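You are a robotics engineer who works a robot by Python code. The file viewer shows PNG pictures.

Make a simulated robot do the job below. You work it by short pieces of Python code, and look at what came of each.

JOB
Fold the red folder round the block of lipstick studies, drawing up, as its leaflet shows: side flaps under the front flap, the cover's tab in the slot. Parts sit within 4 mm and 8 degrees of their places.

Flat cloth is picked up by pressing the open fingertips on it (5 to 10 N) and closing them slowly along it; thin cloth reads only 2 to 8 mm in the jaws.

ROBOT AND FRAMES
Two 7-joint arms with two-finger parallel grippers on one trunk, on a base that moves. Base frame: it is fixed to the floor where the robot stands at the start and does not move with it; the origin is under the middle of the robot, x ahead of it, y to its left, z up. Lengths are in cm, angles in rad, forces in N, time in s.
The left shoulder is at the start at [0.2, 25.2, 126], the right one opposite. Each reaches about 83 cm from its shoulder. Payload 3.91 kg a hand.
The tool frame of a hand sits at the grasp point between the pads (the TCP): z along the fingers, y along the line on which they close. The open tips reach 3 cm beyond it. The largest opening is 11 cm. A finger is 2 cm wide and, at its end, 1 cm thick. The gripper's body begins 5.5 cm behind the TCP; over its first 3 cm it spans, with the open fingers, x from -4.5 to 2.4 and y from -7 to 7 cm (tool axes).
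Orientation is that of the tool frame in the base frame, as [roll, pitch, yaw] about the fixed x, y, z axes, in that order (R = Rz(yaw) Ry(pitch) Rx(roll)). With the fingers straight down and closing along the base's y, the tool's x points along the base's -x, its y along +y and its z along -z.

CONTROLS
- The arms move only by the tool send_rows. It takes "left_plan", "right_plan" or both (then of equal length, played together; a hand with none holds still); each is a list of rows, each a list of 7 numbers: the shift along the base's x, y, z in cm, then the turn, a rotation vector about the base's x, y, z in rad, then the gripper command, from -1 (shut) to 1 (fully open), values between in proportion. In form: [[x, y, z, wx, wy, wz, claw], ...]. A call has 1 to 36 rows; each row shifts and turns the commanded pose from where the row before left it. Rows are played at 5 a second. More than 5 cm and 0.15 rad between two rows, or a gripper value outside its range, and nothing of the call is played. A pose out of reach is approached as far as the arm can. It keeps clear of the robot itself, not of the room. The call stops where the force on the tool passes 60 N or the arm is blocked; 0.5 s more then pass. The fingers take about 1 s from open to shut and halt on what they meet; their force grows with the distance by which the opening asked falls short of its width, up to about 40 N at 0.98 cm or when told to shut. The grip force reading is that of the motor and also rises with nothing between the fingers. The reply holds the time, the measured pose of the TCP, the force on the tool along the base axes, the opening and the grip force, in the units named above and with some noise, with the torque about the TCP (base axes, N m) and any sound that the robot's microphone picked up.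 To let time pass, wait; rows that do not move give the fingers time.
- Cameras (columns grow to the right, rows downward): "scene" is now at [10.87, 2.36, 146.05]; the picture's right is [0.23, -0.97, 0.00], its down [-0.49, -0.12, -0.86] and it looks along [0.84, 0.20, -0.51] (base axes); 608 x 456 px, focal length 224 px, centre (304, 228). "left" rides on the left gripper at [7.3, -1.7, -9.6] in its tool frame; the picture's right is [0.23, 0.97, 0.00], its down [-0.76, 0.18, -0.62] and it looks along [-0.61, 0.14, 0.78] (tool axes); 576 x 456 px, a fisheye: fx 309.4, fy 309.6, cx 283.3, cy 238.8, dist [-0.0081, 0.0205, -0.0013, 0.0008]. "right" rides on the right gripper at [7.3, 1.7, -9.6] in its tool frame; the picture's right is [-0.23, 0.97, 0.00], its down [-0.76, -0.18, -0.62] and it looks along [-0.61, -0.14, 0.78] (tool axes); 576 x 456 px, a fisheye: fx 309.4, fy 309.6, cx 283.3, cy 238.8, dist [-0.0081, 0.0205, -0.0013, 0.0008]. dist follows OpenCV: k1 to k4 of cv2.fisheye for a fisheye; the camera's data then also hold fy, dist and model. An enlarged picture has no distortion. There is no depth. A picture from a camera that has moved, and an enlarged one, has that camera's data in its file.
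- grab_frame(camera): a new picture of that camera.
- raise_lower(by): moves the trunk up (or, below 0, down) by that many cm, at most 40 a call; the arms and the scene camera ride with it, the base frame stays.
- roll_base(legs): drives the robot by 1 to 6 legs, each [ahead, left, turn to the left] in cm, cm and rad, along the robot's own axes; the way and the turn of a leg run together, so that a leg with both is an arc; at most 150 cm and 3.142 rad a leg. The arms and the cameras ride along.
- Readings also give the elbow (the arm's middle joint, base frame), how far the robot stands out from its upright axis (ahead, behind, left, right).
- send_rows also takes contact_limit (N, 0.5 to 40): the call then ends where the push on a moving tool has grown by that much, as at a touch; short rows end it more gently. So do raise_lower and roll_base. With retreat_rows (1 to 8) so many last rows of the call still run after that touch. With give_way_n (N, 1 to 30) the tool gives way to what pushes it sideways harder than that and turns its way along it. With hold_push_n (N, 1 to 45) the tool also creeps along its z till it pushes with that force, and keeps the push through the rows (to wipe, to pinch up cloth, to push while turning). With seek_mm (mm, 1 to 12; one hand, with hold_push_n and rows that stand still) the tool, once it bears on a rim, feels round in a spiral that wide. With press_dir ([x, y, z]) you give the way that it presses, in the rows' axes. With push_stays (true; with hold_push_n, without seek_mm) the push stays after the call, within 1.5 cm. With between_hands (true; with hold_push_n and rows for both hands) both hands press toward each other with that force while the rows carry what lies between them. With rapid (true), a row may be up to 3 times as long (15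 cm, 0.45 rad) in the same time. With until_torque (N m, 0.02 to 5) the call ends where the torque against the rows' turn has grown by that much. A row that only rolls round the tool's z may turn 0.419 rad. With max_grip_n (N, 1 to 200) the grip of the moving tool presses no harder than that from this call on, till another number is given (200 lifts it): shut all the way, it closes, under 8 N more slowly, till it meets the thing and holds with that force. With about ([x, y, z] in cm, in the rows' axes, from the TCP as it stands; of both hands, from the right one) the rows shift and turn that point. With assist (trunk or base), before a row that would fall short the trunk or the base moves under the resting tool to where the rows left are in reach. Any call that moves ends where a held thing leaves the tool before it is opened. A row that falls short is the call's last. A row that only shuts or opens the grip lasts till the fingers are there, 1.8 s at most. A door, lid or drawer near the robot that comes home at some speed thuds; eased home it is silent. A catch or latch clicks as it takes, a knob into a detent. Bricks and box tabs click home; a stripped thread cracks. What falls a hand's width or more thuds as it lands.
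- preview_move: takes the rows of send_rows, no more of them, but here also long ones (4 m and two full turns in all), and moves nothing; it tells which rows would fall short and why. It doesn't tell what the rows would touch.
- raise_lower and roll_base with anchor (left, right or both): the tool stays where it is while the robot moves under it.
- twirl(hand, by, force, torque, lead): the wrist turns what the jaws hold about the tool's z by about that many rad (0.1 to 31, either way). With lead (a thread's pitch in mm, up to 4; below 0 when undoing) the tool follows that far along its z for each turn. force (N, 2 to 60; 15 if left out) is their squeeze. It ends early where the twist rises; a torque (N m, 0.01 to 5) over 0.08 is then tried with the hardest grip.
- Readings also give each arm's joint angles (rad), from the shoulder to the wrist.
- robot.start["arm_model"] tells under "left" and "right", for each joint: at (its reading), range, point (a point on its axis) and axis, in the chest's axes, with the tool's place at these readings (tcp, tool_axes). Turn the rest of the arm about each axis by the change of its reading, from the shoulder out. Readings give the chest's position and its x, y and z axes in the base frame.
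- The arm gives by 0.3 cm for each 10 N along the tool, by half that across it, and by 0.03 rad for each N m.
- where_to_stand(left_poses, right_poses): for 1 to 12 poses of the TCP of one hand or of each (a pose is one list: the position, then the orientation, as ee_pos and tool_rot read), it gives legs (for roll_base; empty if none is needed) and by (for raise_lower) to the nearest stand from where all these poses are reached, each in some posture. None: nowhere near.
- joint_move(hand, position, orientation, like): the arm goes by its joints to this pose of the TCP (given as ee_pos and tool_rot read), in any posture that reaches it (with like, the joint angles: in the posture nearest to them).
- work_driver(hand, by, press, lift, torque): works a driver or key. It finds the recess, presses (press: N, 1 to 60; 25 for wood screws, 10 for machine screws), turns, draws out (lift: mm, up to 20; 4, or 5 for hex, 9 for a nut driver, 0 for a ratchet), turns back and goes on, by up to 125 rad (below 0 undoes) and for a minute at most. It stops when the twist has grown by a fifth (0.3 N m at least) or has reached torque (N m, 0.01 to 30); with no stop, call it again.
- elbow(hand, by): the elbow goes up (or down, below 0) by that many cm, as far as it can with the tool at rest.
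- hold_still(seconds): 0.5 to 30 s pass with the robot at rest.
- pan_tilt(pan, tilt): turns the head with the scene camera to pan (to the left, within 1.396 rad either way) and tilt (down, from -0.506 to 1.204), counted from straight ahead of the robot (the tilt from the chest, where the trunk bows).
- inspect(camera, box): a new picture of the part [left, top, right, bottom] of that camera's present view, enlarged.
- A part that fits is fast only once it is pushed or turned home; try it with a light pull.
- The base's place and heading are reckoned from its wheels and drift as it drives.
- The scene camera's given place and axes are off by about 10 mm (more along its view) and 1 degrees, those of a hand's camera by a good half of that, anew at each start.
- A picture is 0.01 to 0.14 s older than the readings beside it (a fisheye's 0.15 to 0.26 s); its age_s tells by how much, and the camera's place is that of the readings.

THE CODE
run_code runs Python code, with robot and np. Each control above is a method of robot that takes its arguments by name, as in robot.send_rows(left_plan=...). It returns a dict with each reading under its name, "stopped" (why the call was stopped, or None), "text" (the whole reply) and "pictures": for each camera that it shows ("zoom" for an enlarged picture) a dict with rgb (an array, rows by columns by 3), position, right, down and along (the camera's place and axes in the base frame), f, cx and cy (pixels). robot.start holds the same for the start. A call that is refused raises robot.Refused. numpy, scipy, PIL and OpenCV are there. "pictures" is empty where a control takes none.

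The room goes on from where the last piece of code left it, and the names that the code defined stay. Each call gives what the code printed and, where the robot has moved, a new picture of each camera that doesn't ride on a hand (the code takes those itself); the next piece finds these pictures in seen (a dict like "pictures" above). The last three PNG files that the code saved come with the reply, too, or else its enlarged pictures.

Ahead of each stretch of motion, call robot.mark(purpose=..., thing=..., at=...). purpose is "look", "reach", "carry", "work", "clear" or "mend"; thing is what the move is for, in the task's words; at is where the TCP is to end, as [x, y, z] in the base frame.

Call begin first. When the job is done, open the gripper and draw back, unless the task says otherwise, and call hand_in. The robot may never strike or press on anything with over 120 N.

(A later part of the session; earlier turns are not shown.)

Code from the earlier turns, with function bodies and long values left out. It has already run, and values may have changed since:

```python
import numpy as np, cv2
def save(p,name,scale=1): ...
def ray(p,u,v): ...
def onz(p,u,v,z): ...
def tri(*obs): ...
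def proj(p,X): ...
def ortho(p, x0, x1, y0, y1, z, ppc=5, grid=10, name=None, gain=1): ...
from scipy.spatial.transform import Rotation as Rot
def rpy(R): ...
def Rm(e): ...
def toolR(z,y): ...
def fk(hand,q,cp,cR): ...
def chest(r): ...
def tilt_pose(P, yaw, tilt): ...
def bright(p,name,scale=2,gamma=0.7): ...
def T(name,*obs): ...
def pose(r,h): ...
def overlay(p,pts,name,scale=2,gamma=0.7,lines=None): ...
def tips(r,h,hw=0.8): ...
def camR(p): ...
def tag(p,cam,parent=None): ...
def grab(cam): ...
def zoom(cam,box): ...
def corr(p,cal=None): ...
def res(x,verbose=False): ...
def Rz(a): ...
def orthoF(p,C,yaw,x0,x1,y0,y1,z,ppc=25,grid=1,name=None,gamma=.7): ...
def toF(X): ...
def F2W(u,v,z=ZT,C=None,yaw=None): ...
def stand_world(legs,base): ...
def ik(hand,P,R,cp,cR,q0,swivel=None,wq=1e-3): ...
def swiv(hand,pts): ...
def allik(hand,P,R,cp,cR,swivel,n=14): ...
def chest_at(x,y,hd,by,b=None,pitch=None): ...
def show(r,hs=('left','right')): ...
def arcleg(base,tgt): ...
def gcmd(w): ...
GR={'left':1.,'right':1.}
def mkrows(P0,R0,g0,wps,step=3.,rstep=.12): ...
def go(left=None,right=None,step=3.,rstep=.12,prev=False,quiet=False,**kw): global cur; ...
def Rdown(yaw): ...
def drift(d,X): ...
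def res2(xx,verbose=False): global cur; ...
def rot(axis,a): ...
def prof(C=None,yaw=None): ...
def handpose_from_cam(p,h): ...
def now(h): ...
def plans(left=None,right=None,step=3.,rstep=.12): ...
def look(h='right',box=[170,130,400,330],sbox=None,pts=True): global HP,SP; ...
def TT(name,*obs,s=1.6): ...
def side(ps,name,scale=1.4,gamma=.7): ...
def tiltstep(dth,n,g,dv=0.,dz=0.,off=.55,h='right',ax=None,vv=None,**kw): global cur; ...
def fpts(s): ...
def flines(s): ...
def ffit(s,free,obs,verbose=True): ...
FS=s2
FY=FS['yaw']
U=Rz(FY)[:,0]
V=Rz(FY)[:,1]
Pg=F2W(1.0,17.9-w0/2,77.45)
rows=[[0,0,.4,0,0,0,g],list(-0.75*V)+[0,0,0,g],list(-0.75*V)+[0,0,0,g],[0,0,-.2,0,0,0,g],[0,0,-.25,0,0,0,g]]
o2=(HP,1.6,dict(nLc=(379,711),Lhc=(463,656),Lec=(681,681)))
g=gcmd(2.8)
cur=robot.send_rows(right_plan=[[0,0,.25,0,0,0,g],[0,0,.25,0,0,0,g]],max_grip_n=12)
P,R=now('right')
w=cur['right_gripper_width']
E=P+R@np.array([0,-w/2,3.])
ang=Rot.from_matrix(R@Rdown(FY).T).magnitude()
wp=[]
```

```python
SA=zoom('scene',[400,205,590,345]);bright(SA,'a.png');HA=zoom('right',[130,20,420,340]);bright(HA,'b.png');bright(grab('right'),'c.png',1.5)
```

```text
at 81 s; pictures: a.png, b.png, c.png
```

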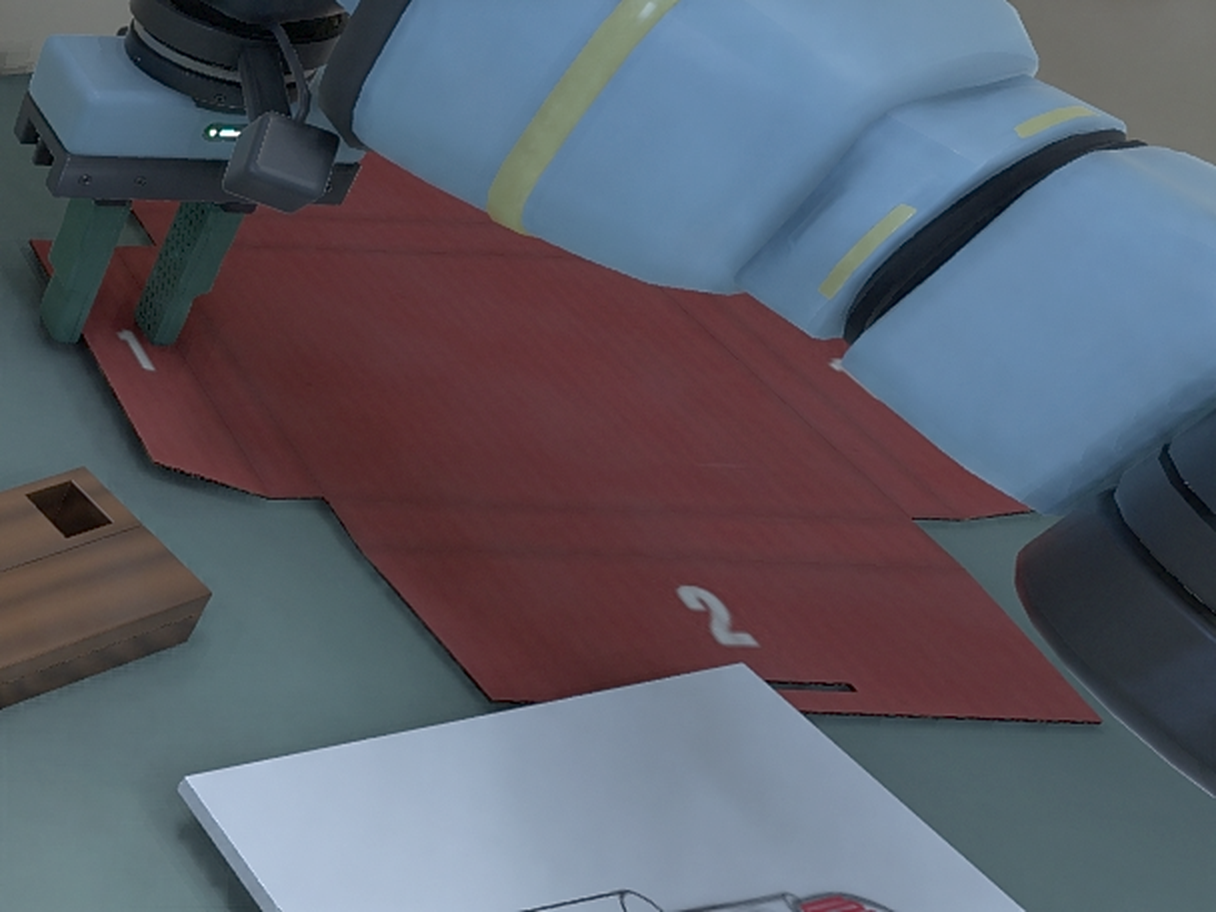

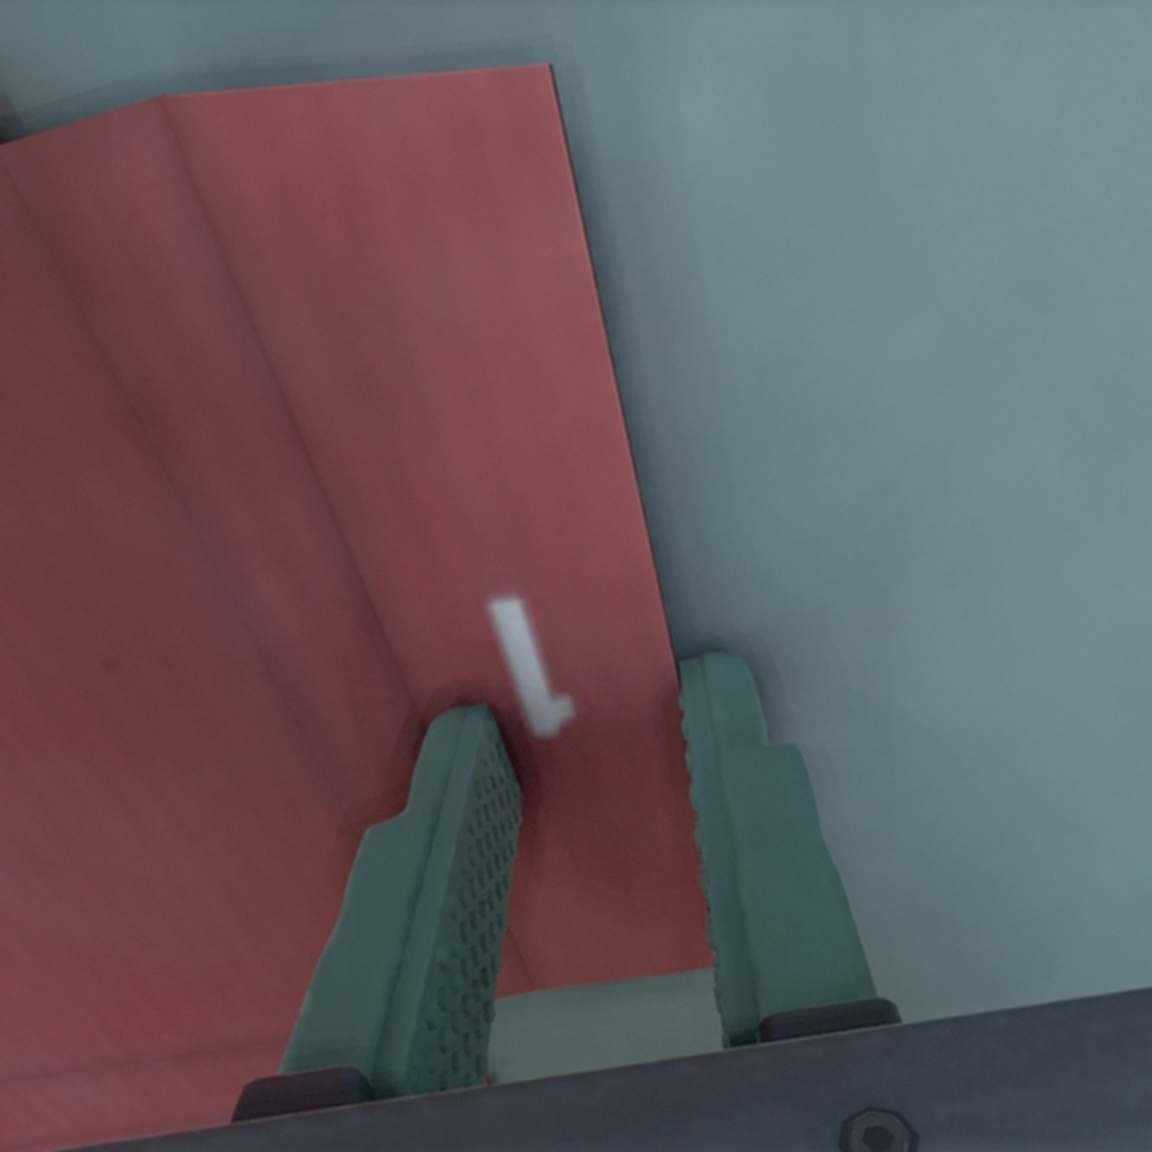

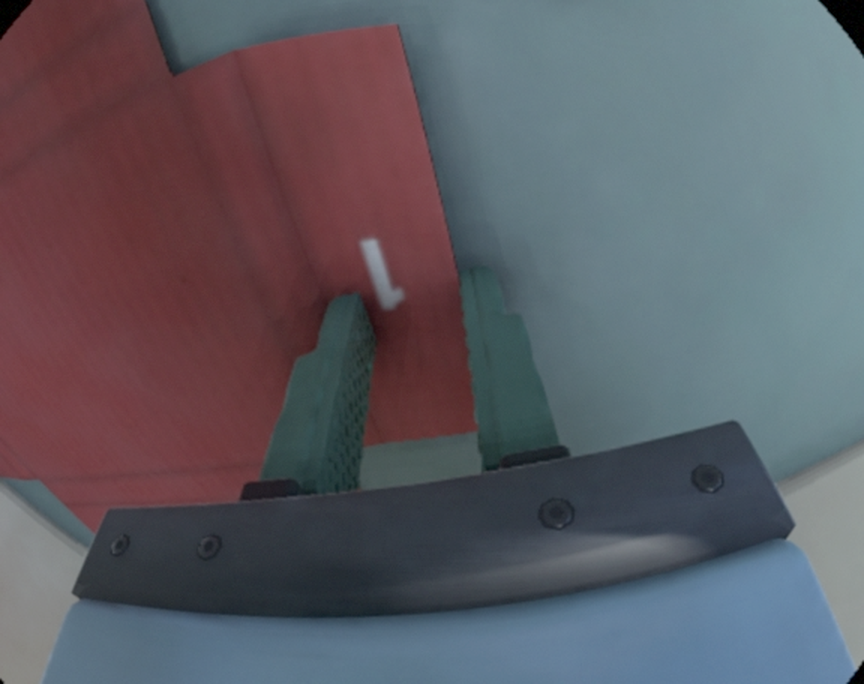

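```python
robot.mark(purpose='mend',thing='red folder, left side flap',at=[176.9,-1.3,77.3])
g0=GR['right'];g=gcmd(7.0)
rows=[list(0.1*V+[0,0,.5])+[0,0,0,g0],list(0.1*V+[0,0,.5])+[0,0,0,g0],[0,0,0,0,0,0,gcmd(5)],list(-0.6*V)+[0,0,0,g],list(-0.6*V)+[0,0,0,g]]
cur=robot.send_rows(right_plan=rows,max_grip_n=200);GR['right']=g;show(cur,['right'])
HA=zoom('right',[130,20,420,340]);bright(HA,'a.png');SP=zoom('scene',[390,225,460,285]);bright(SP,'b.png',1.6)
```

```text
t 82.1 stopped None base [111.47, 42.02, -0.074] chest [119.02, 41.61, 98.9] 0.646
  right [176.97  -1.24  78.16] [-3.14, -0.003, 2.943] F [-0.2, 0.2, 0.3] T [-0.03, -0.02, 0.01] w 6.97 g 0.0 elb [146.33, -2.69, 94.95] q [ 2.09  0.61 -1.27  0.85  1.34 -1.67  0.34]
at 82 s; pictures: scene, a.png, b.png
```

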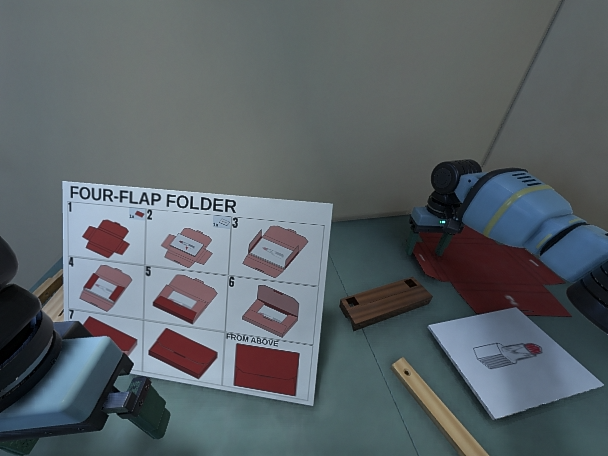

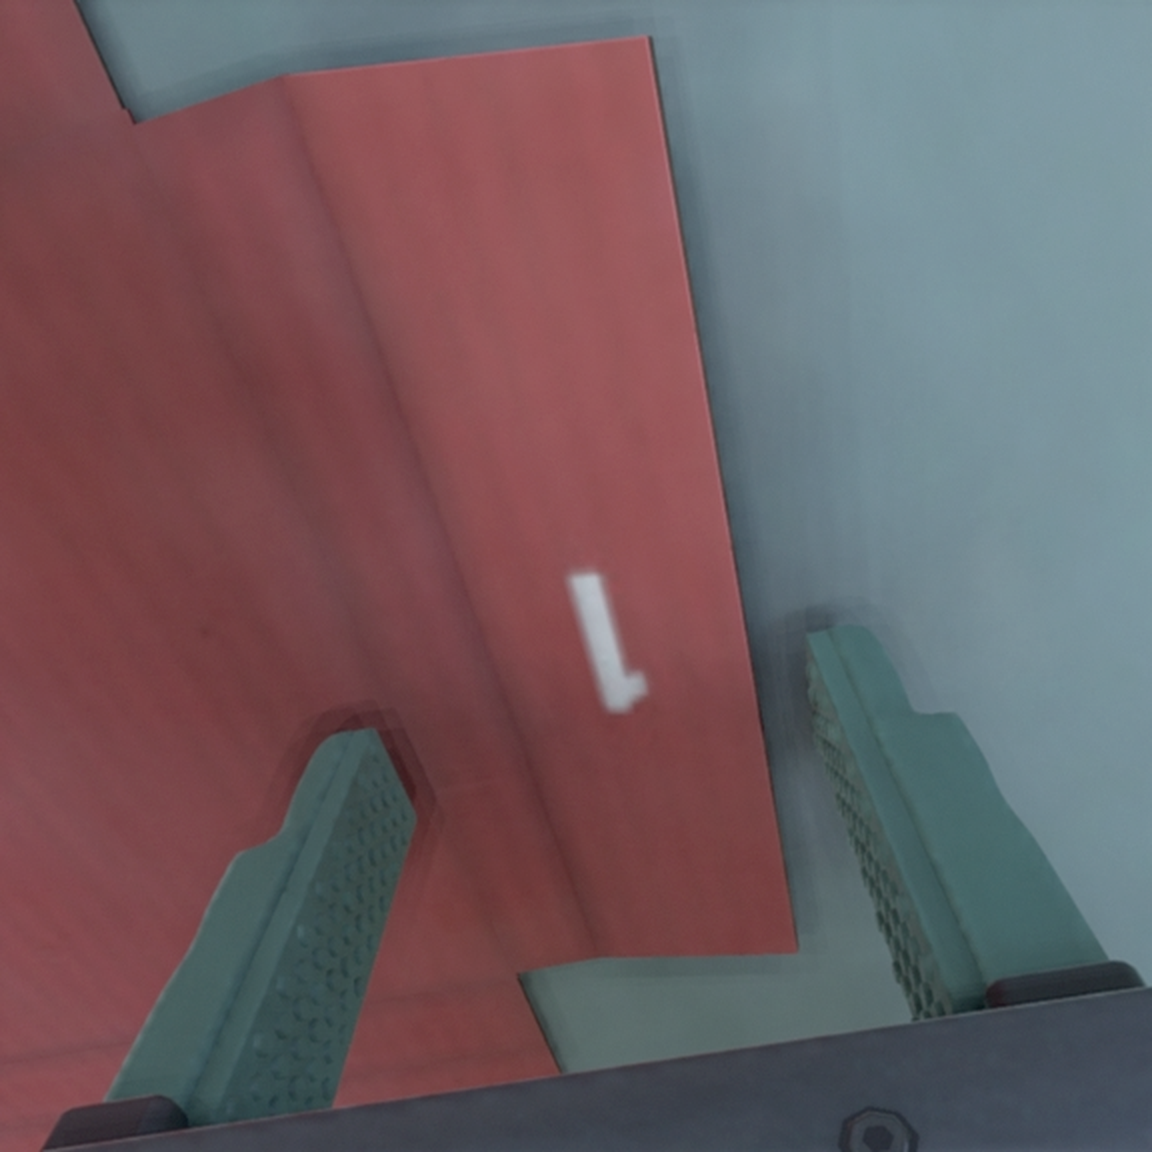

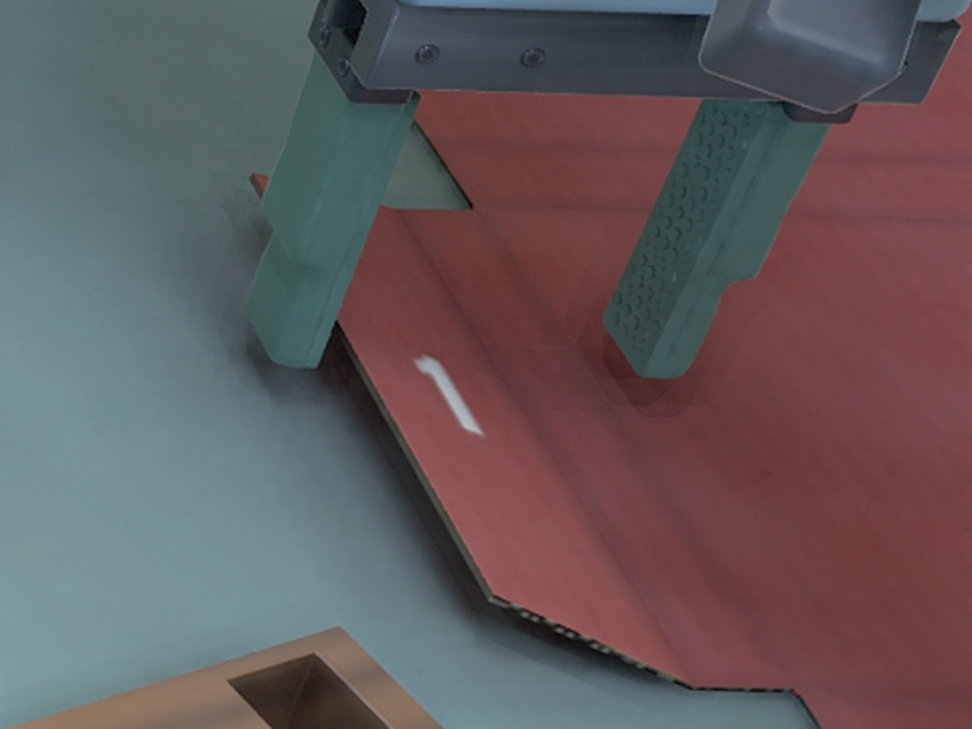

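```python
FS=ffit(FS,['x','y','z','yaw','L2'],[(HA,2,dict(nLf=(135,125),Lhf=(286,76),Lef=(647,37),nLc=(518,973),Lhc=(600,957),Lec=(795,952)))])
FC=np.array([FS['x'],FS['y'],FS['z']]);FY=FS['yaw'];U=Rz(FY)[:,0];V=Rz(FY)[:,1]
P,R=now('right');print(toF(P),toF(fpts(FS)['Lef']),fpts(FS)['Rec'])
ve=toF(fpts(FS)['Lef'])[1]
Pg=F2W(toF(P)[0],ve+0.25-3.5,77.2)
robot.mark(purpose='work',thing='red folder, left side flap',at=list(Pg))
go(right=[(Pg+[0,0,.5],Rdown(FY),None,2),(Pg,None,None,2)])
g=GR['right']
cur=robot.send_rows(right_plan=[[0,0,0,0,0,0,g]]*4,hold_push_n=11);show(cur,['right'])
g=gcmd(4.3);GR['right']=g
cur=robot.send_rows(right_plan=[[0,0,0,0,0,0,g]]*2,max_grip_n=8);show(cur,['right'])
if cur['right_grasp_force']>3 and cur['right_gripper_width']>5.5:
    tiltstep(0.3,9,g,dv=-0.12,dz=-0.05,off=.6)
    if cur['right_grasp_force']>3:
        tiltstep(0.32,10,g,dv=-0.2,dz=-0.1,off=.7)
look(box=[150,130,400,330],sbox=[390,220,460,280])
```

```text
{'x': 172.89, 'y': -15.24, 'z': 73.86, 'yaw': -11.1, 'L2': 21.2} res [-2. -1. -0.  2.  1.  1. -2. -2.  1. -2.  2.  1.]
[ 1.21 14.63  4.34] [-6.85 17.29  1.62] [176.22 -33.82  73.86]
t 83.2 stopped None base [111.47, 42.02, -0.074] chest [119.01, 41.66, 98.9] 0.646
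  right [176.67  -1.82  77.14] [3.141, -0.003, 2.951] F [-0.4, 4.3, 2.7] T [0.12, 0.02, -0.02] w 6.98 g 1.4 elb [146.02, -2.67, 94.32] q [ 2.07  0.62 -1.26  0.85  1.34 -1.66  0.31]
t 84.3 stopped None base [111.47, 42.02, -0.074] chest [118.93, 41.65, 98.9] 0.645
  right [176.64  -1.77  77.19] [-3.135, 0.001, 2.95] F [-0.6, 5.5, 10.5] T [-0.24, 0.08, 0.03] w 7.04 g 1.6 elb [145.9, -2.66, 94.28] q [ 2.07  0.62 -1.26  0.84  1.33 -1.65  0.32]
t 89.7 stopped None base [111.47, 42.02, -0.074] chest [118.93, 41.65, 98.9] 0.645
  right [176.67  -1.72  77.2 ] [-3.136, -0.001, 2.951] F [-0.5, 3.2, 10.5] T [-0.17, 0.06, 0.19] w 6.82 g 7.5 elb [146.11, -2.4, 94.44] q [ 2.07  0.62 -1.26  0.84  1.33 -1.66  0.31]
t 92.0 stopped None base [111.47, 42.01, -0.074] chest [118.92, 41.66, 98.9] 0.645
  right [176.52  -3.1   78.22] [2.841, 0.006, 2.953] F [-0.2, 3.5, 12.7] T [-0.03, 0.05, -0.06] w 6.23 g 5.7 elb [145.18, -3.8, 93.88] q [ 2.03  0.66 -1.11  0.73  1.51 -1.64  0.16]
t 94.7 stopped None base [111.47, 42.01, -0.074] chest [118.84, 41.51, 98.89] 0.645
  right [176.06  -4.87  78.38] [2.532, 0.006, 2.95] F [-0.3, -1.8, 7.4] T [-0.13, 0.04, 0.06] w 4.33 g 1.3 elb [145.59, -2.57, 93.75] q [ 2.03  0.61 -0.97  0.41  1.67 -1.69 -0.1 ]
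at 95 s; pictures: scene, a.png, b.png
```

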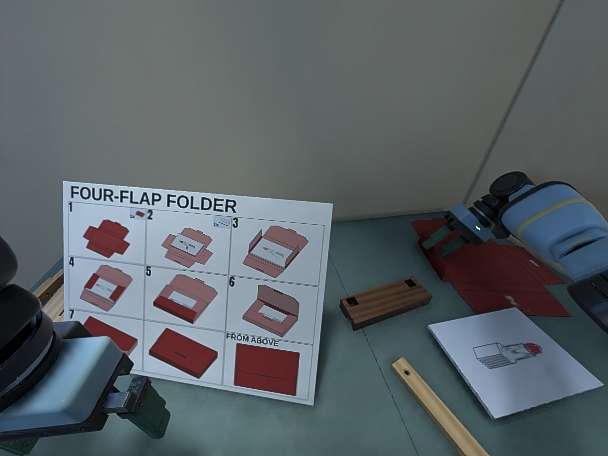

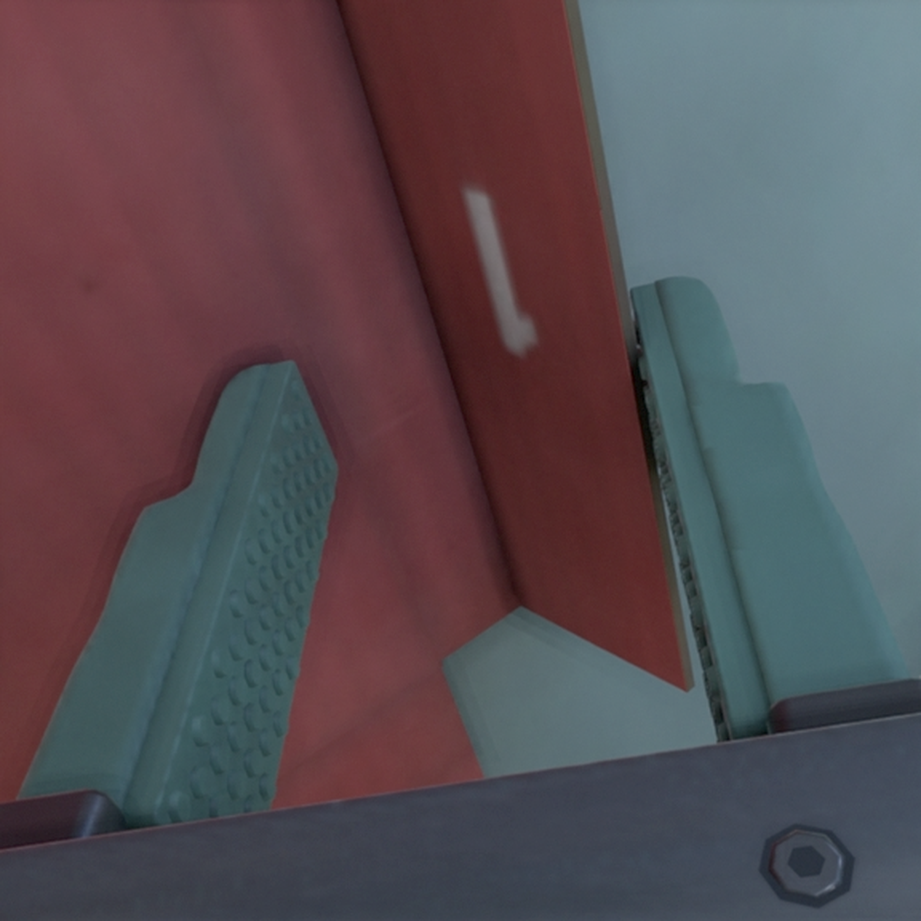

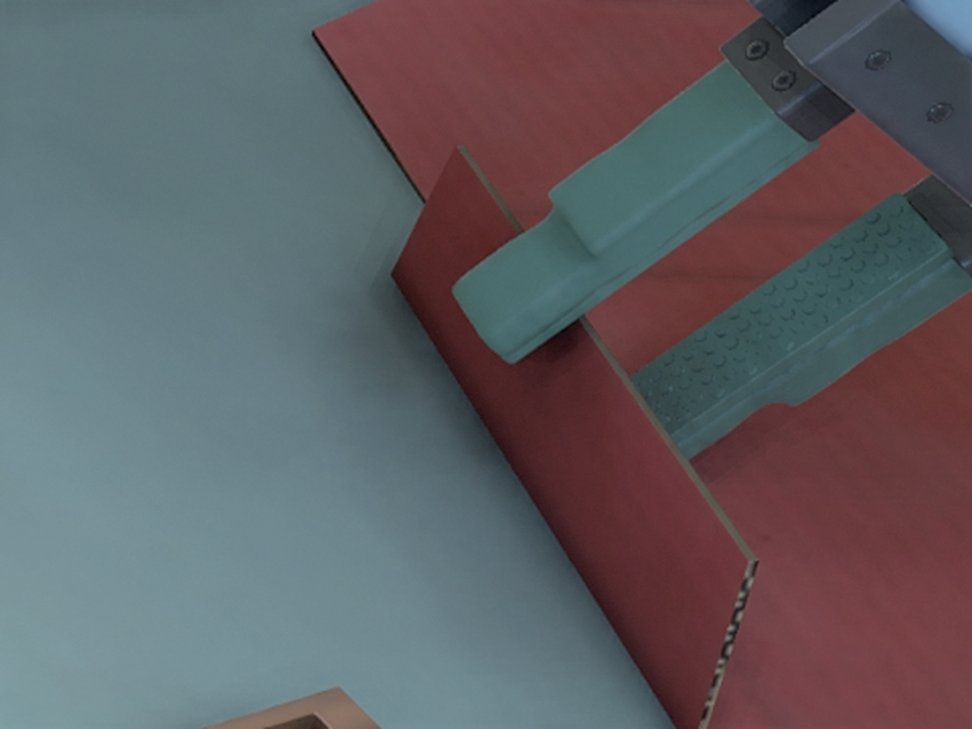

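```python
s2=ffit(FS,['x','y','L2'],[(HP,1.6,dict(nLc=(443,662),Lhc=(521,607),Lec=(686,691)))])
P,R=now('right');w=cur['right_gripper_width'];E=P+R@np.array([0,-w/2,3.]);print(E,toF(E))
ang=Rot.from_matrix(R@Rdown(FY).T).magnitude()
E0=E+[0,0,.65];E1=E+0.8*V;E1[2]=74.7
wp=[(P+[0,0,.65],None,None,2)]
for s in np.linspace(0,1,7)[1:]:
    Rs=rot(U,ang*(1-s))@Rdown(FY);Es=E0+(E1-E0)*s
    wp.append((Es-Rs@np.array([0,-w/2,3.]),Rs,None,1))
robot.mark(purpose='reach',thing='red folder',at=list(wp[-1][0]))
go(right=wp)
HA=zoom('right',[130,20,420,340]);bright(HA,'a.png');SP=zoom('scene',[390,225,460,285]);bright(SP,'b.png',1.6)
```

```text
{'x': 172.82, 'y': -14.94, 'L2': 86.2} res [-4.  0.  2. -3.  2.  3.]
[176.07  -4.81  74.79] [ 1.1  10.85  0.93]
t 96.6 stopped None base [111.47, 42.02, -0.074] chest [118.99, 41.47, 98.81] 0.646
  right [176.84  -1.84  77.33] [3.131, -0.003, 2.939] F [0.0, 1.0, 0.2] T [-0.01, -0.02, 0.01] w 4.29 g 0.2 elb [145.84, -2.49, 94.31] q [ 2.07  0.62 -1.25  0.84  1.34 -1.66  0.32]
at 97 s; pictures: scene, a.png, b.png
```

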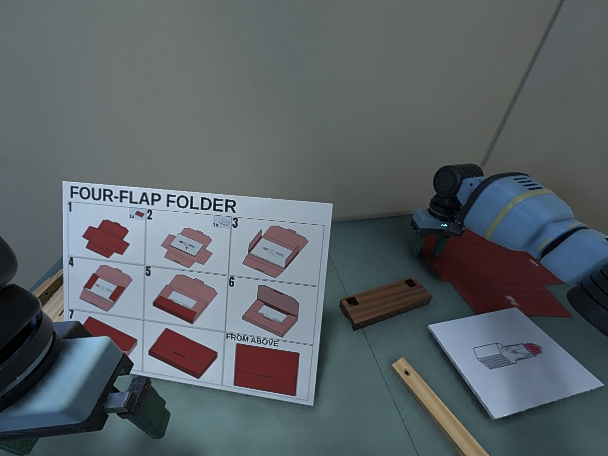

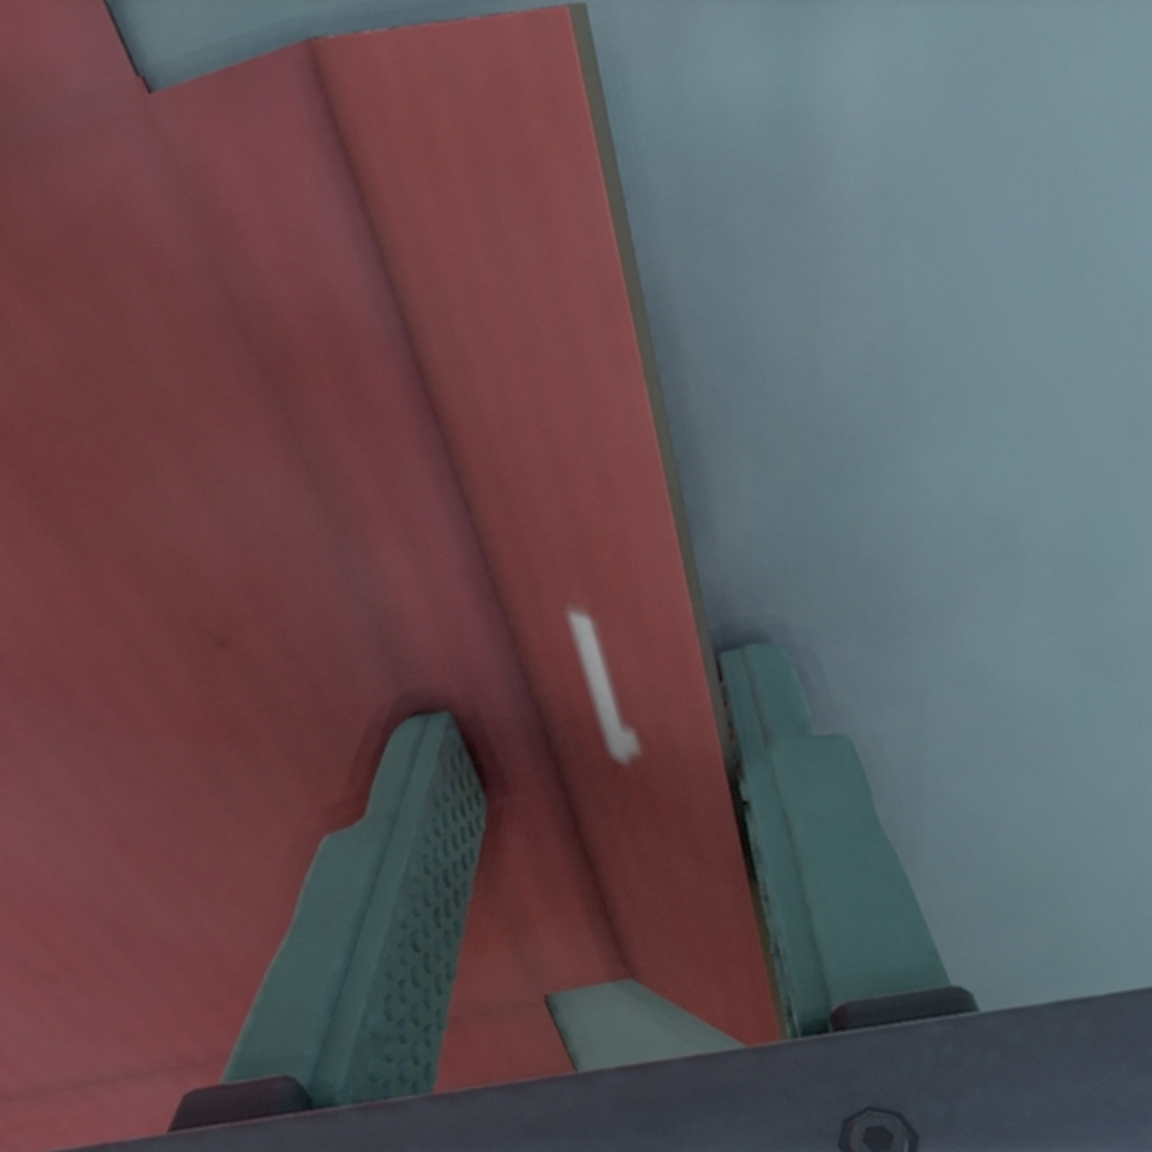

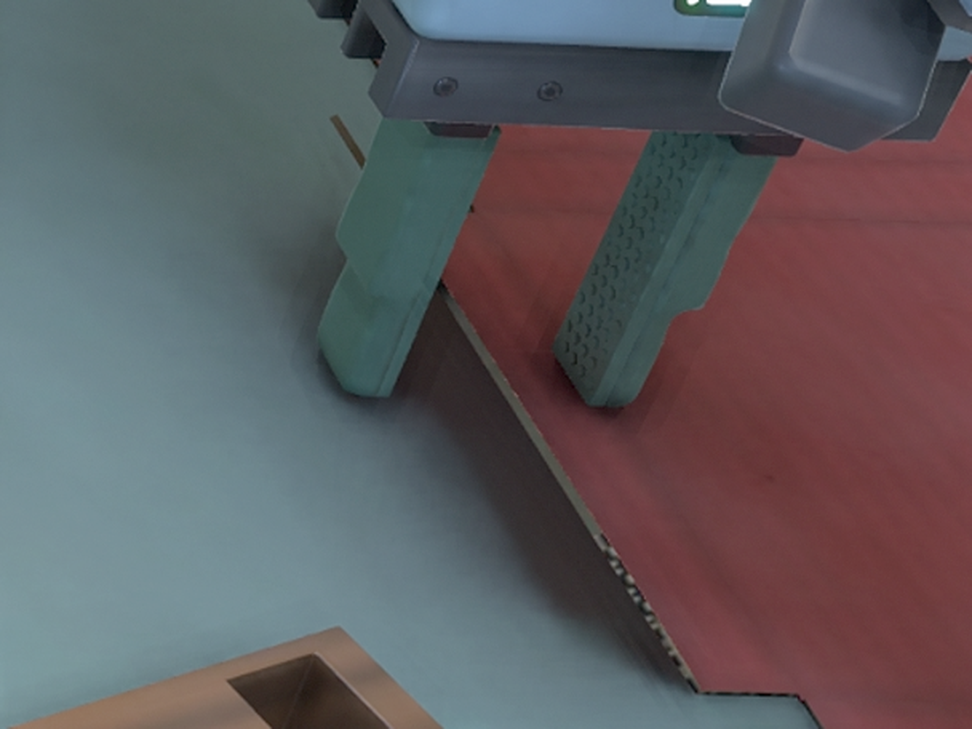

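```python
FS=ffit(FS,['x','y','yaw','L2'],[(HA,2,dict(nLf=(151,92),Lhf=(313,39),Lef=(568,6),nLc=(545,995),Lhc=(631,979)))])
FC=np.array([FS['x'],FS['y'],FS['z']]);FY=FS['yaw'];U=Rz(FY)[:,0];V=Rz(FY)[:,1]
P,R=now('right');print(toF(P))
```

```text
{'x': 172.66, 'y': -15.04, 'yaw': -11.2, 'L2': 52.2} res [-4. -1.  2. -1.  1.  2. -1. -1.  3. -2.]
[ 1.33 13.84  3.44]
at 97 s; pictures: none, as the robot has not moved
```

```python
g=-1.;GR['right']=g
cur=robot.send_rows(right_plan=[[0,0,.1,0,0,0,g],[0,0,0,0,0,0,g]],max_grip_n=15);show(cur,['right'])
HA=zoom('right',[130,20,420,340]);bright(HA,'a.png',1.5);SP=zoom('scene',[390,205,580,345]);bright(SP,'b.png',1.6)
```

```text
t 97.7 stopped None base [111.47, 42.02, -0.074] chest [118.97, 41.46, 98.82] 0.646
  right [176.69  -1.88  77.46] [3.134, -0.002, 2.94] F [0.6, -0.1, 0.2] T [0.0, -0.01, 0.0] w 3.05 g 0.6 elb [145.85, -2.74, 94.29] q [ 2.07  0.62 -1.25  0.84  1.33 -1.66  0.32]
at 98 s; pictures: scene, a.png, b.png
```

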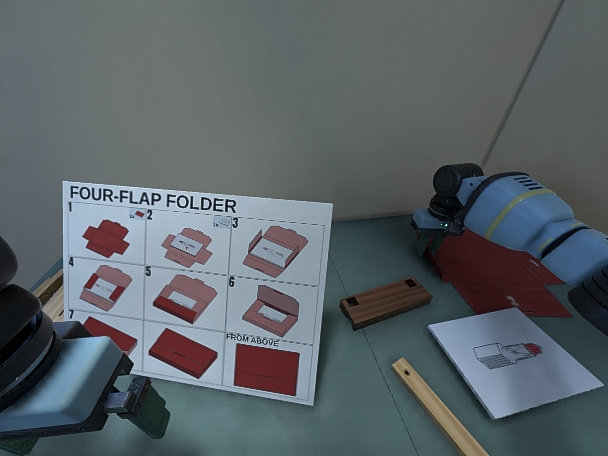

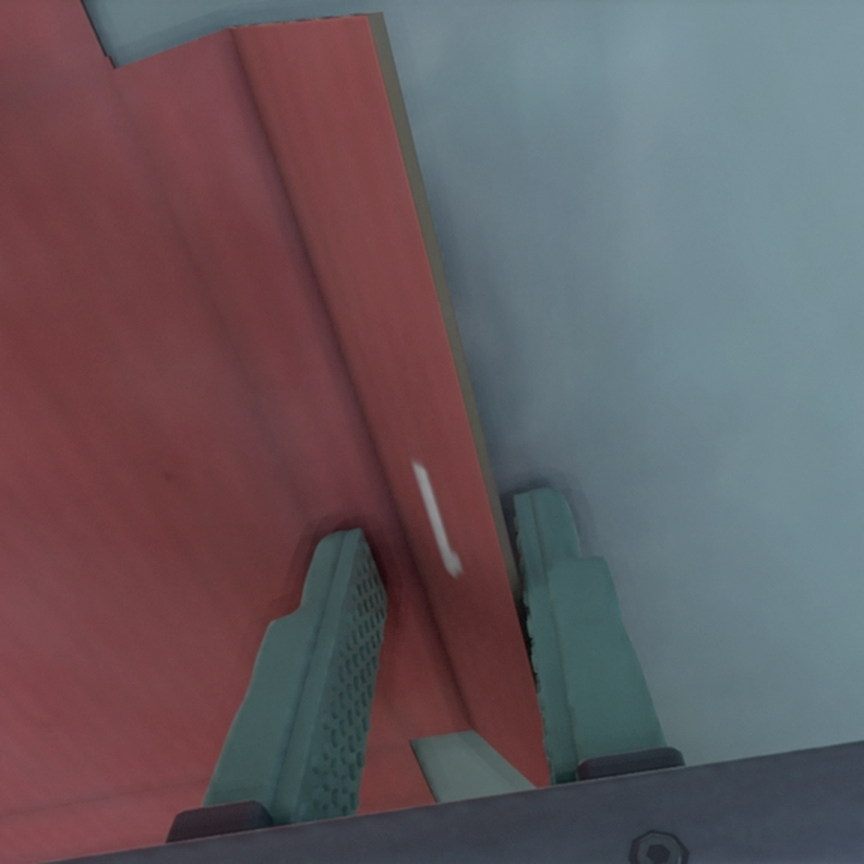

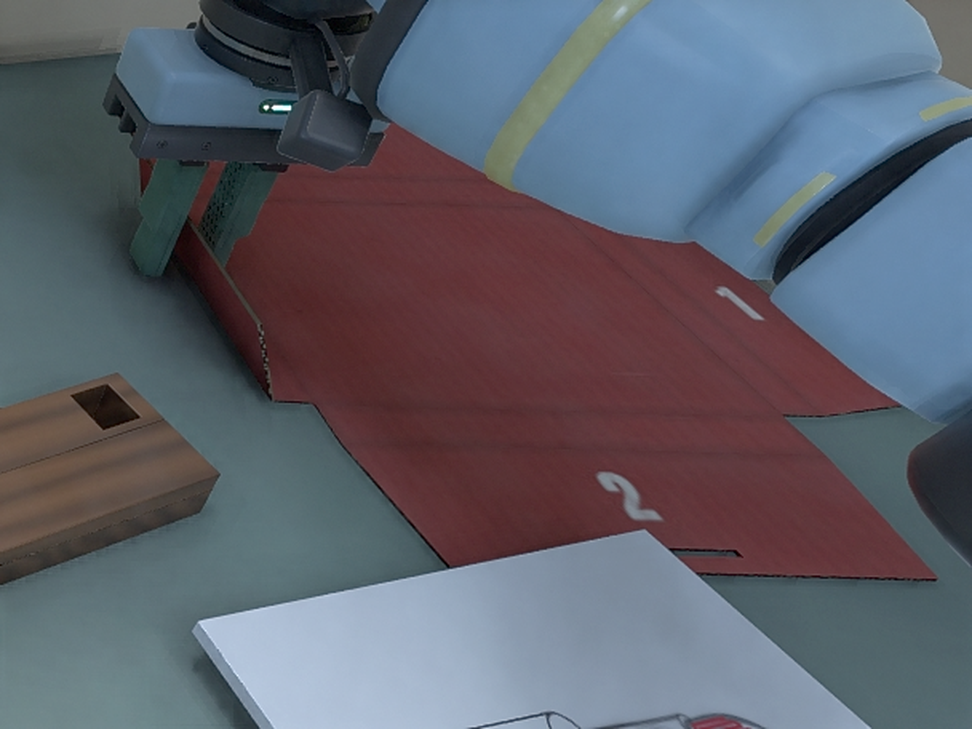

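```python
cur=robot.send_rows(right_plan=[[0,0,0,0,0,0,-1]]*6,max_grip_n=25);show(cur,['right'])
HA=zoom('right',[130,20,420,340]);bright(HA,'a.png',1.5);SP=zoom('scene',[390,205,580,345]);bright(SP,'b.png',1.6)
```

```text
t 99.9 stopped None base [111.47, 42.02, -0.074] chest [118.97, 41.46, 98.82] 0.646
  right [176.68  -1.85  77.46] [3.137, -0.002, 2.942] F [0.7, -0.5, 1.9] T [-0.01, 0.02, 0.01] w 0.14 g 22.7 elb [146.1, -2.6, 94.56] q [ 2.07  0.62 -1.25  0.85  1.33 -1.66  0.33]
at 100 s; pictures: scene, a.png, b.png
```

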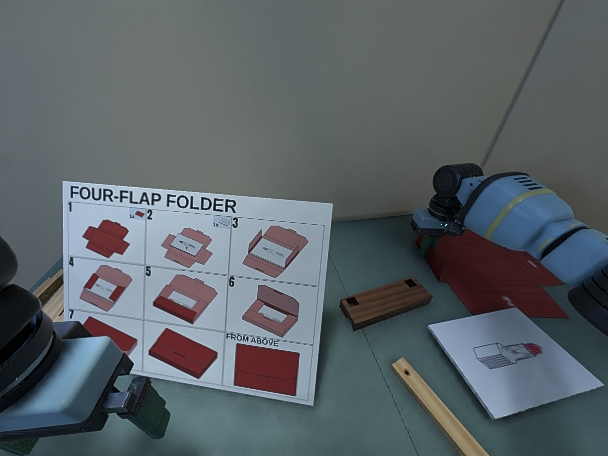

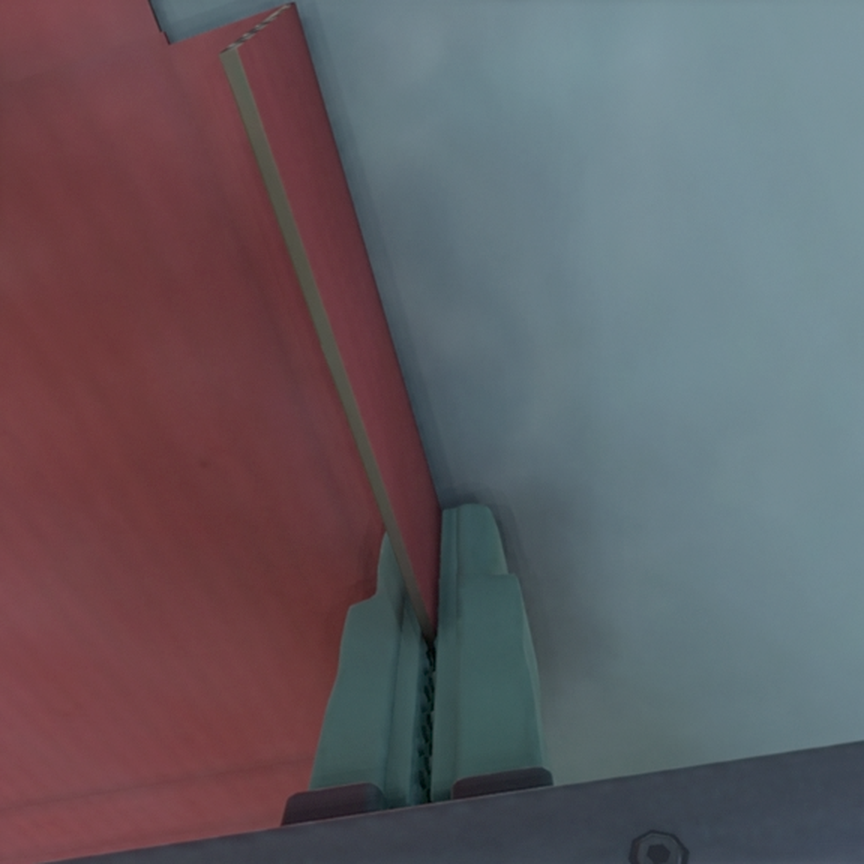

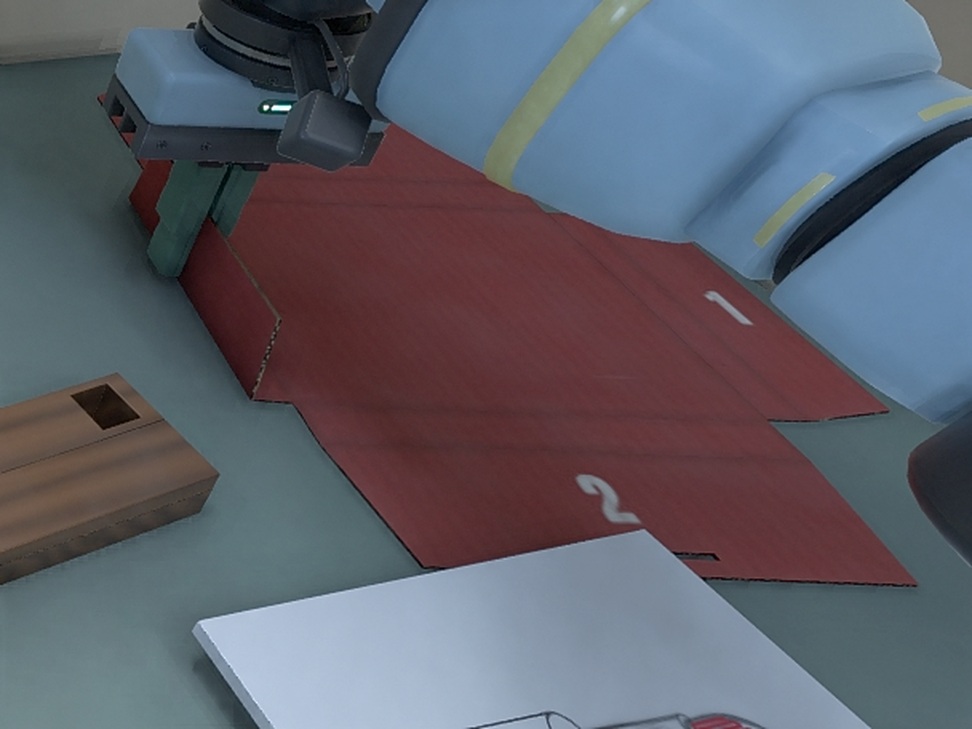

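```python
P,R=now('right');Pgrip=P.copy()
robot.mark(purpose='carry',thing='red folder',at=list(P+5*V+0.8*U+[0,0,11]))
go(right=[(P+1*V+0.8*U+[0,0,1.0],None,None,2),(P+5*V+0.8*U+[0,0,11],None,None,6)])
SP=zoom('scene',[340,140,608,360]);bright(SP,'b.png',2);HF=grab('right');bright(HF,'a.png',1.5)
```

```text
t 102.0 stopped None base [111.47, 42.02, -0.074] chest [118.98, 41.45, 98.81] 0.646
  right [178.4   2.9  88.6] [3.137, -0.002, 2.94] F [-0.2, 0.0, -0.1] T [-0.04, 0.01, 0.01] w 0.14 g 23.0 elb [148.7, 1.64, 99.82] q [ 2.26  0.47 -1.21  0.72  1.31 -1.85  0.34]
at 102 s; pictures: scene, b.png, a.png
```

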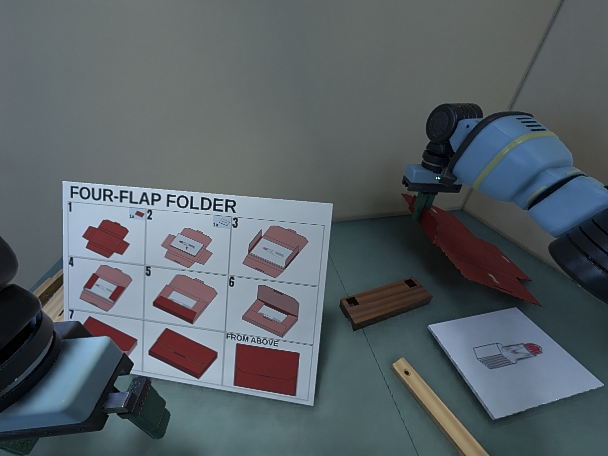

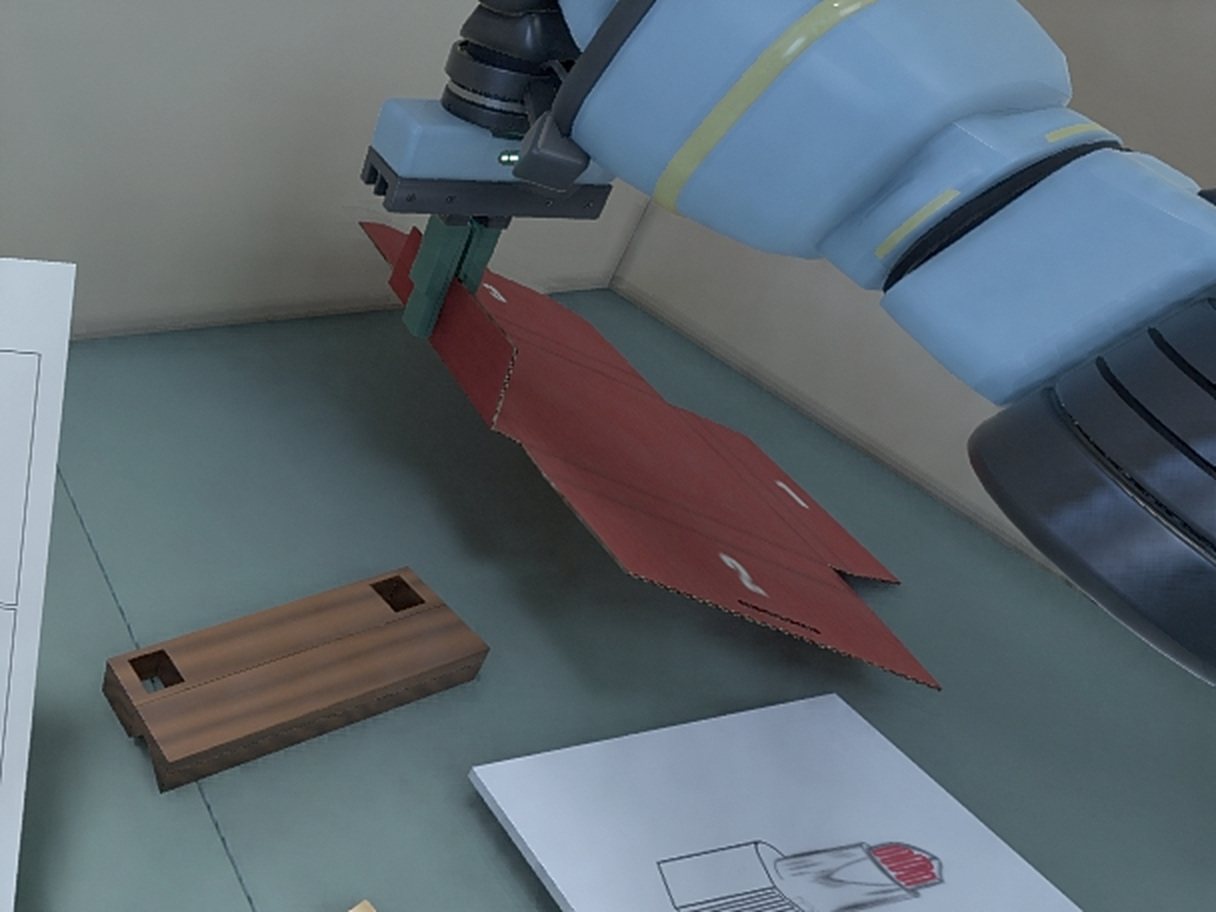

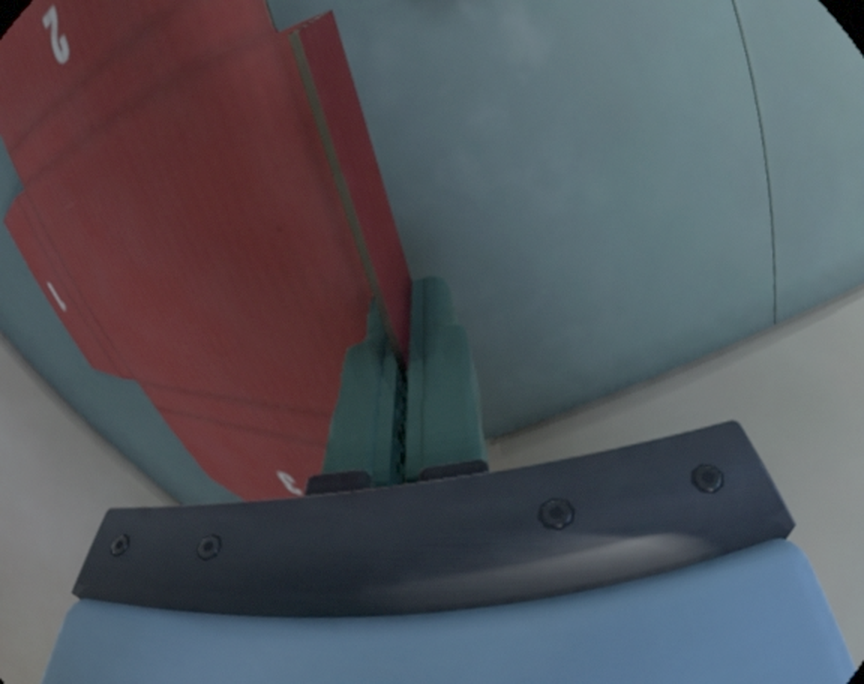

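```python
robot.mark(purpose='carry',thing='red folder',at=[170,8,113])
go(right=[([170.5,7,94],None,None,5)],prev=True)
go(right=[([170.5,7,94],None,None,5)])
cur=robot.raise_lower(by=18);show(cur)
SP=zoom('scene',[300,150,608,400]);bright(SP,'b.png',2)
```

```text
every row is in reach
t 103.4 stopped None base [111.47, 42.02, -0.074] chest [119.09, 41.54, 98.75] 0.649
  right [170.74   6.63  93.9 ] [3.137, 0.0, 2.942] F [0.8, -0.3, -1.1] T [0.0, 0.0, 0.0] w 0.14 g 22.1 elb [144.21, -5.04, 102.48] q [ 2.4   0.71 -1.39  1.28  1.62 -1.9   0.72]
t 106.3 stopped None base [111.47, 42.01, -0.074] chest [115.48, 41.79, 116.07] 0.442
  left [147.14  57.98 105.79] [-3.141, -0.002, 3.07] F [-0.2, -0.5, 0.0] T [-0.01, -0.01, 0.01] w 11.01 g 0.1 elb [146.24, 85.71, 111.22] q [ 1.79  0.74 -0.96  2.33 -1.36  2.01 -1.56]
  right [170.7    6.83 111.56] [3.135, -0.006, 2.94] F [-0.7, 0.4, 0.3] T [0.02, -0.04, 0.02] w 0.14 g 22.4 elb [143.78, -0.85, 117.66] q [ 2.07  0.56 -1.12  1.05  1.37 -2.01  0.59]
at 106 s; pictures: scene, b.png
```

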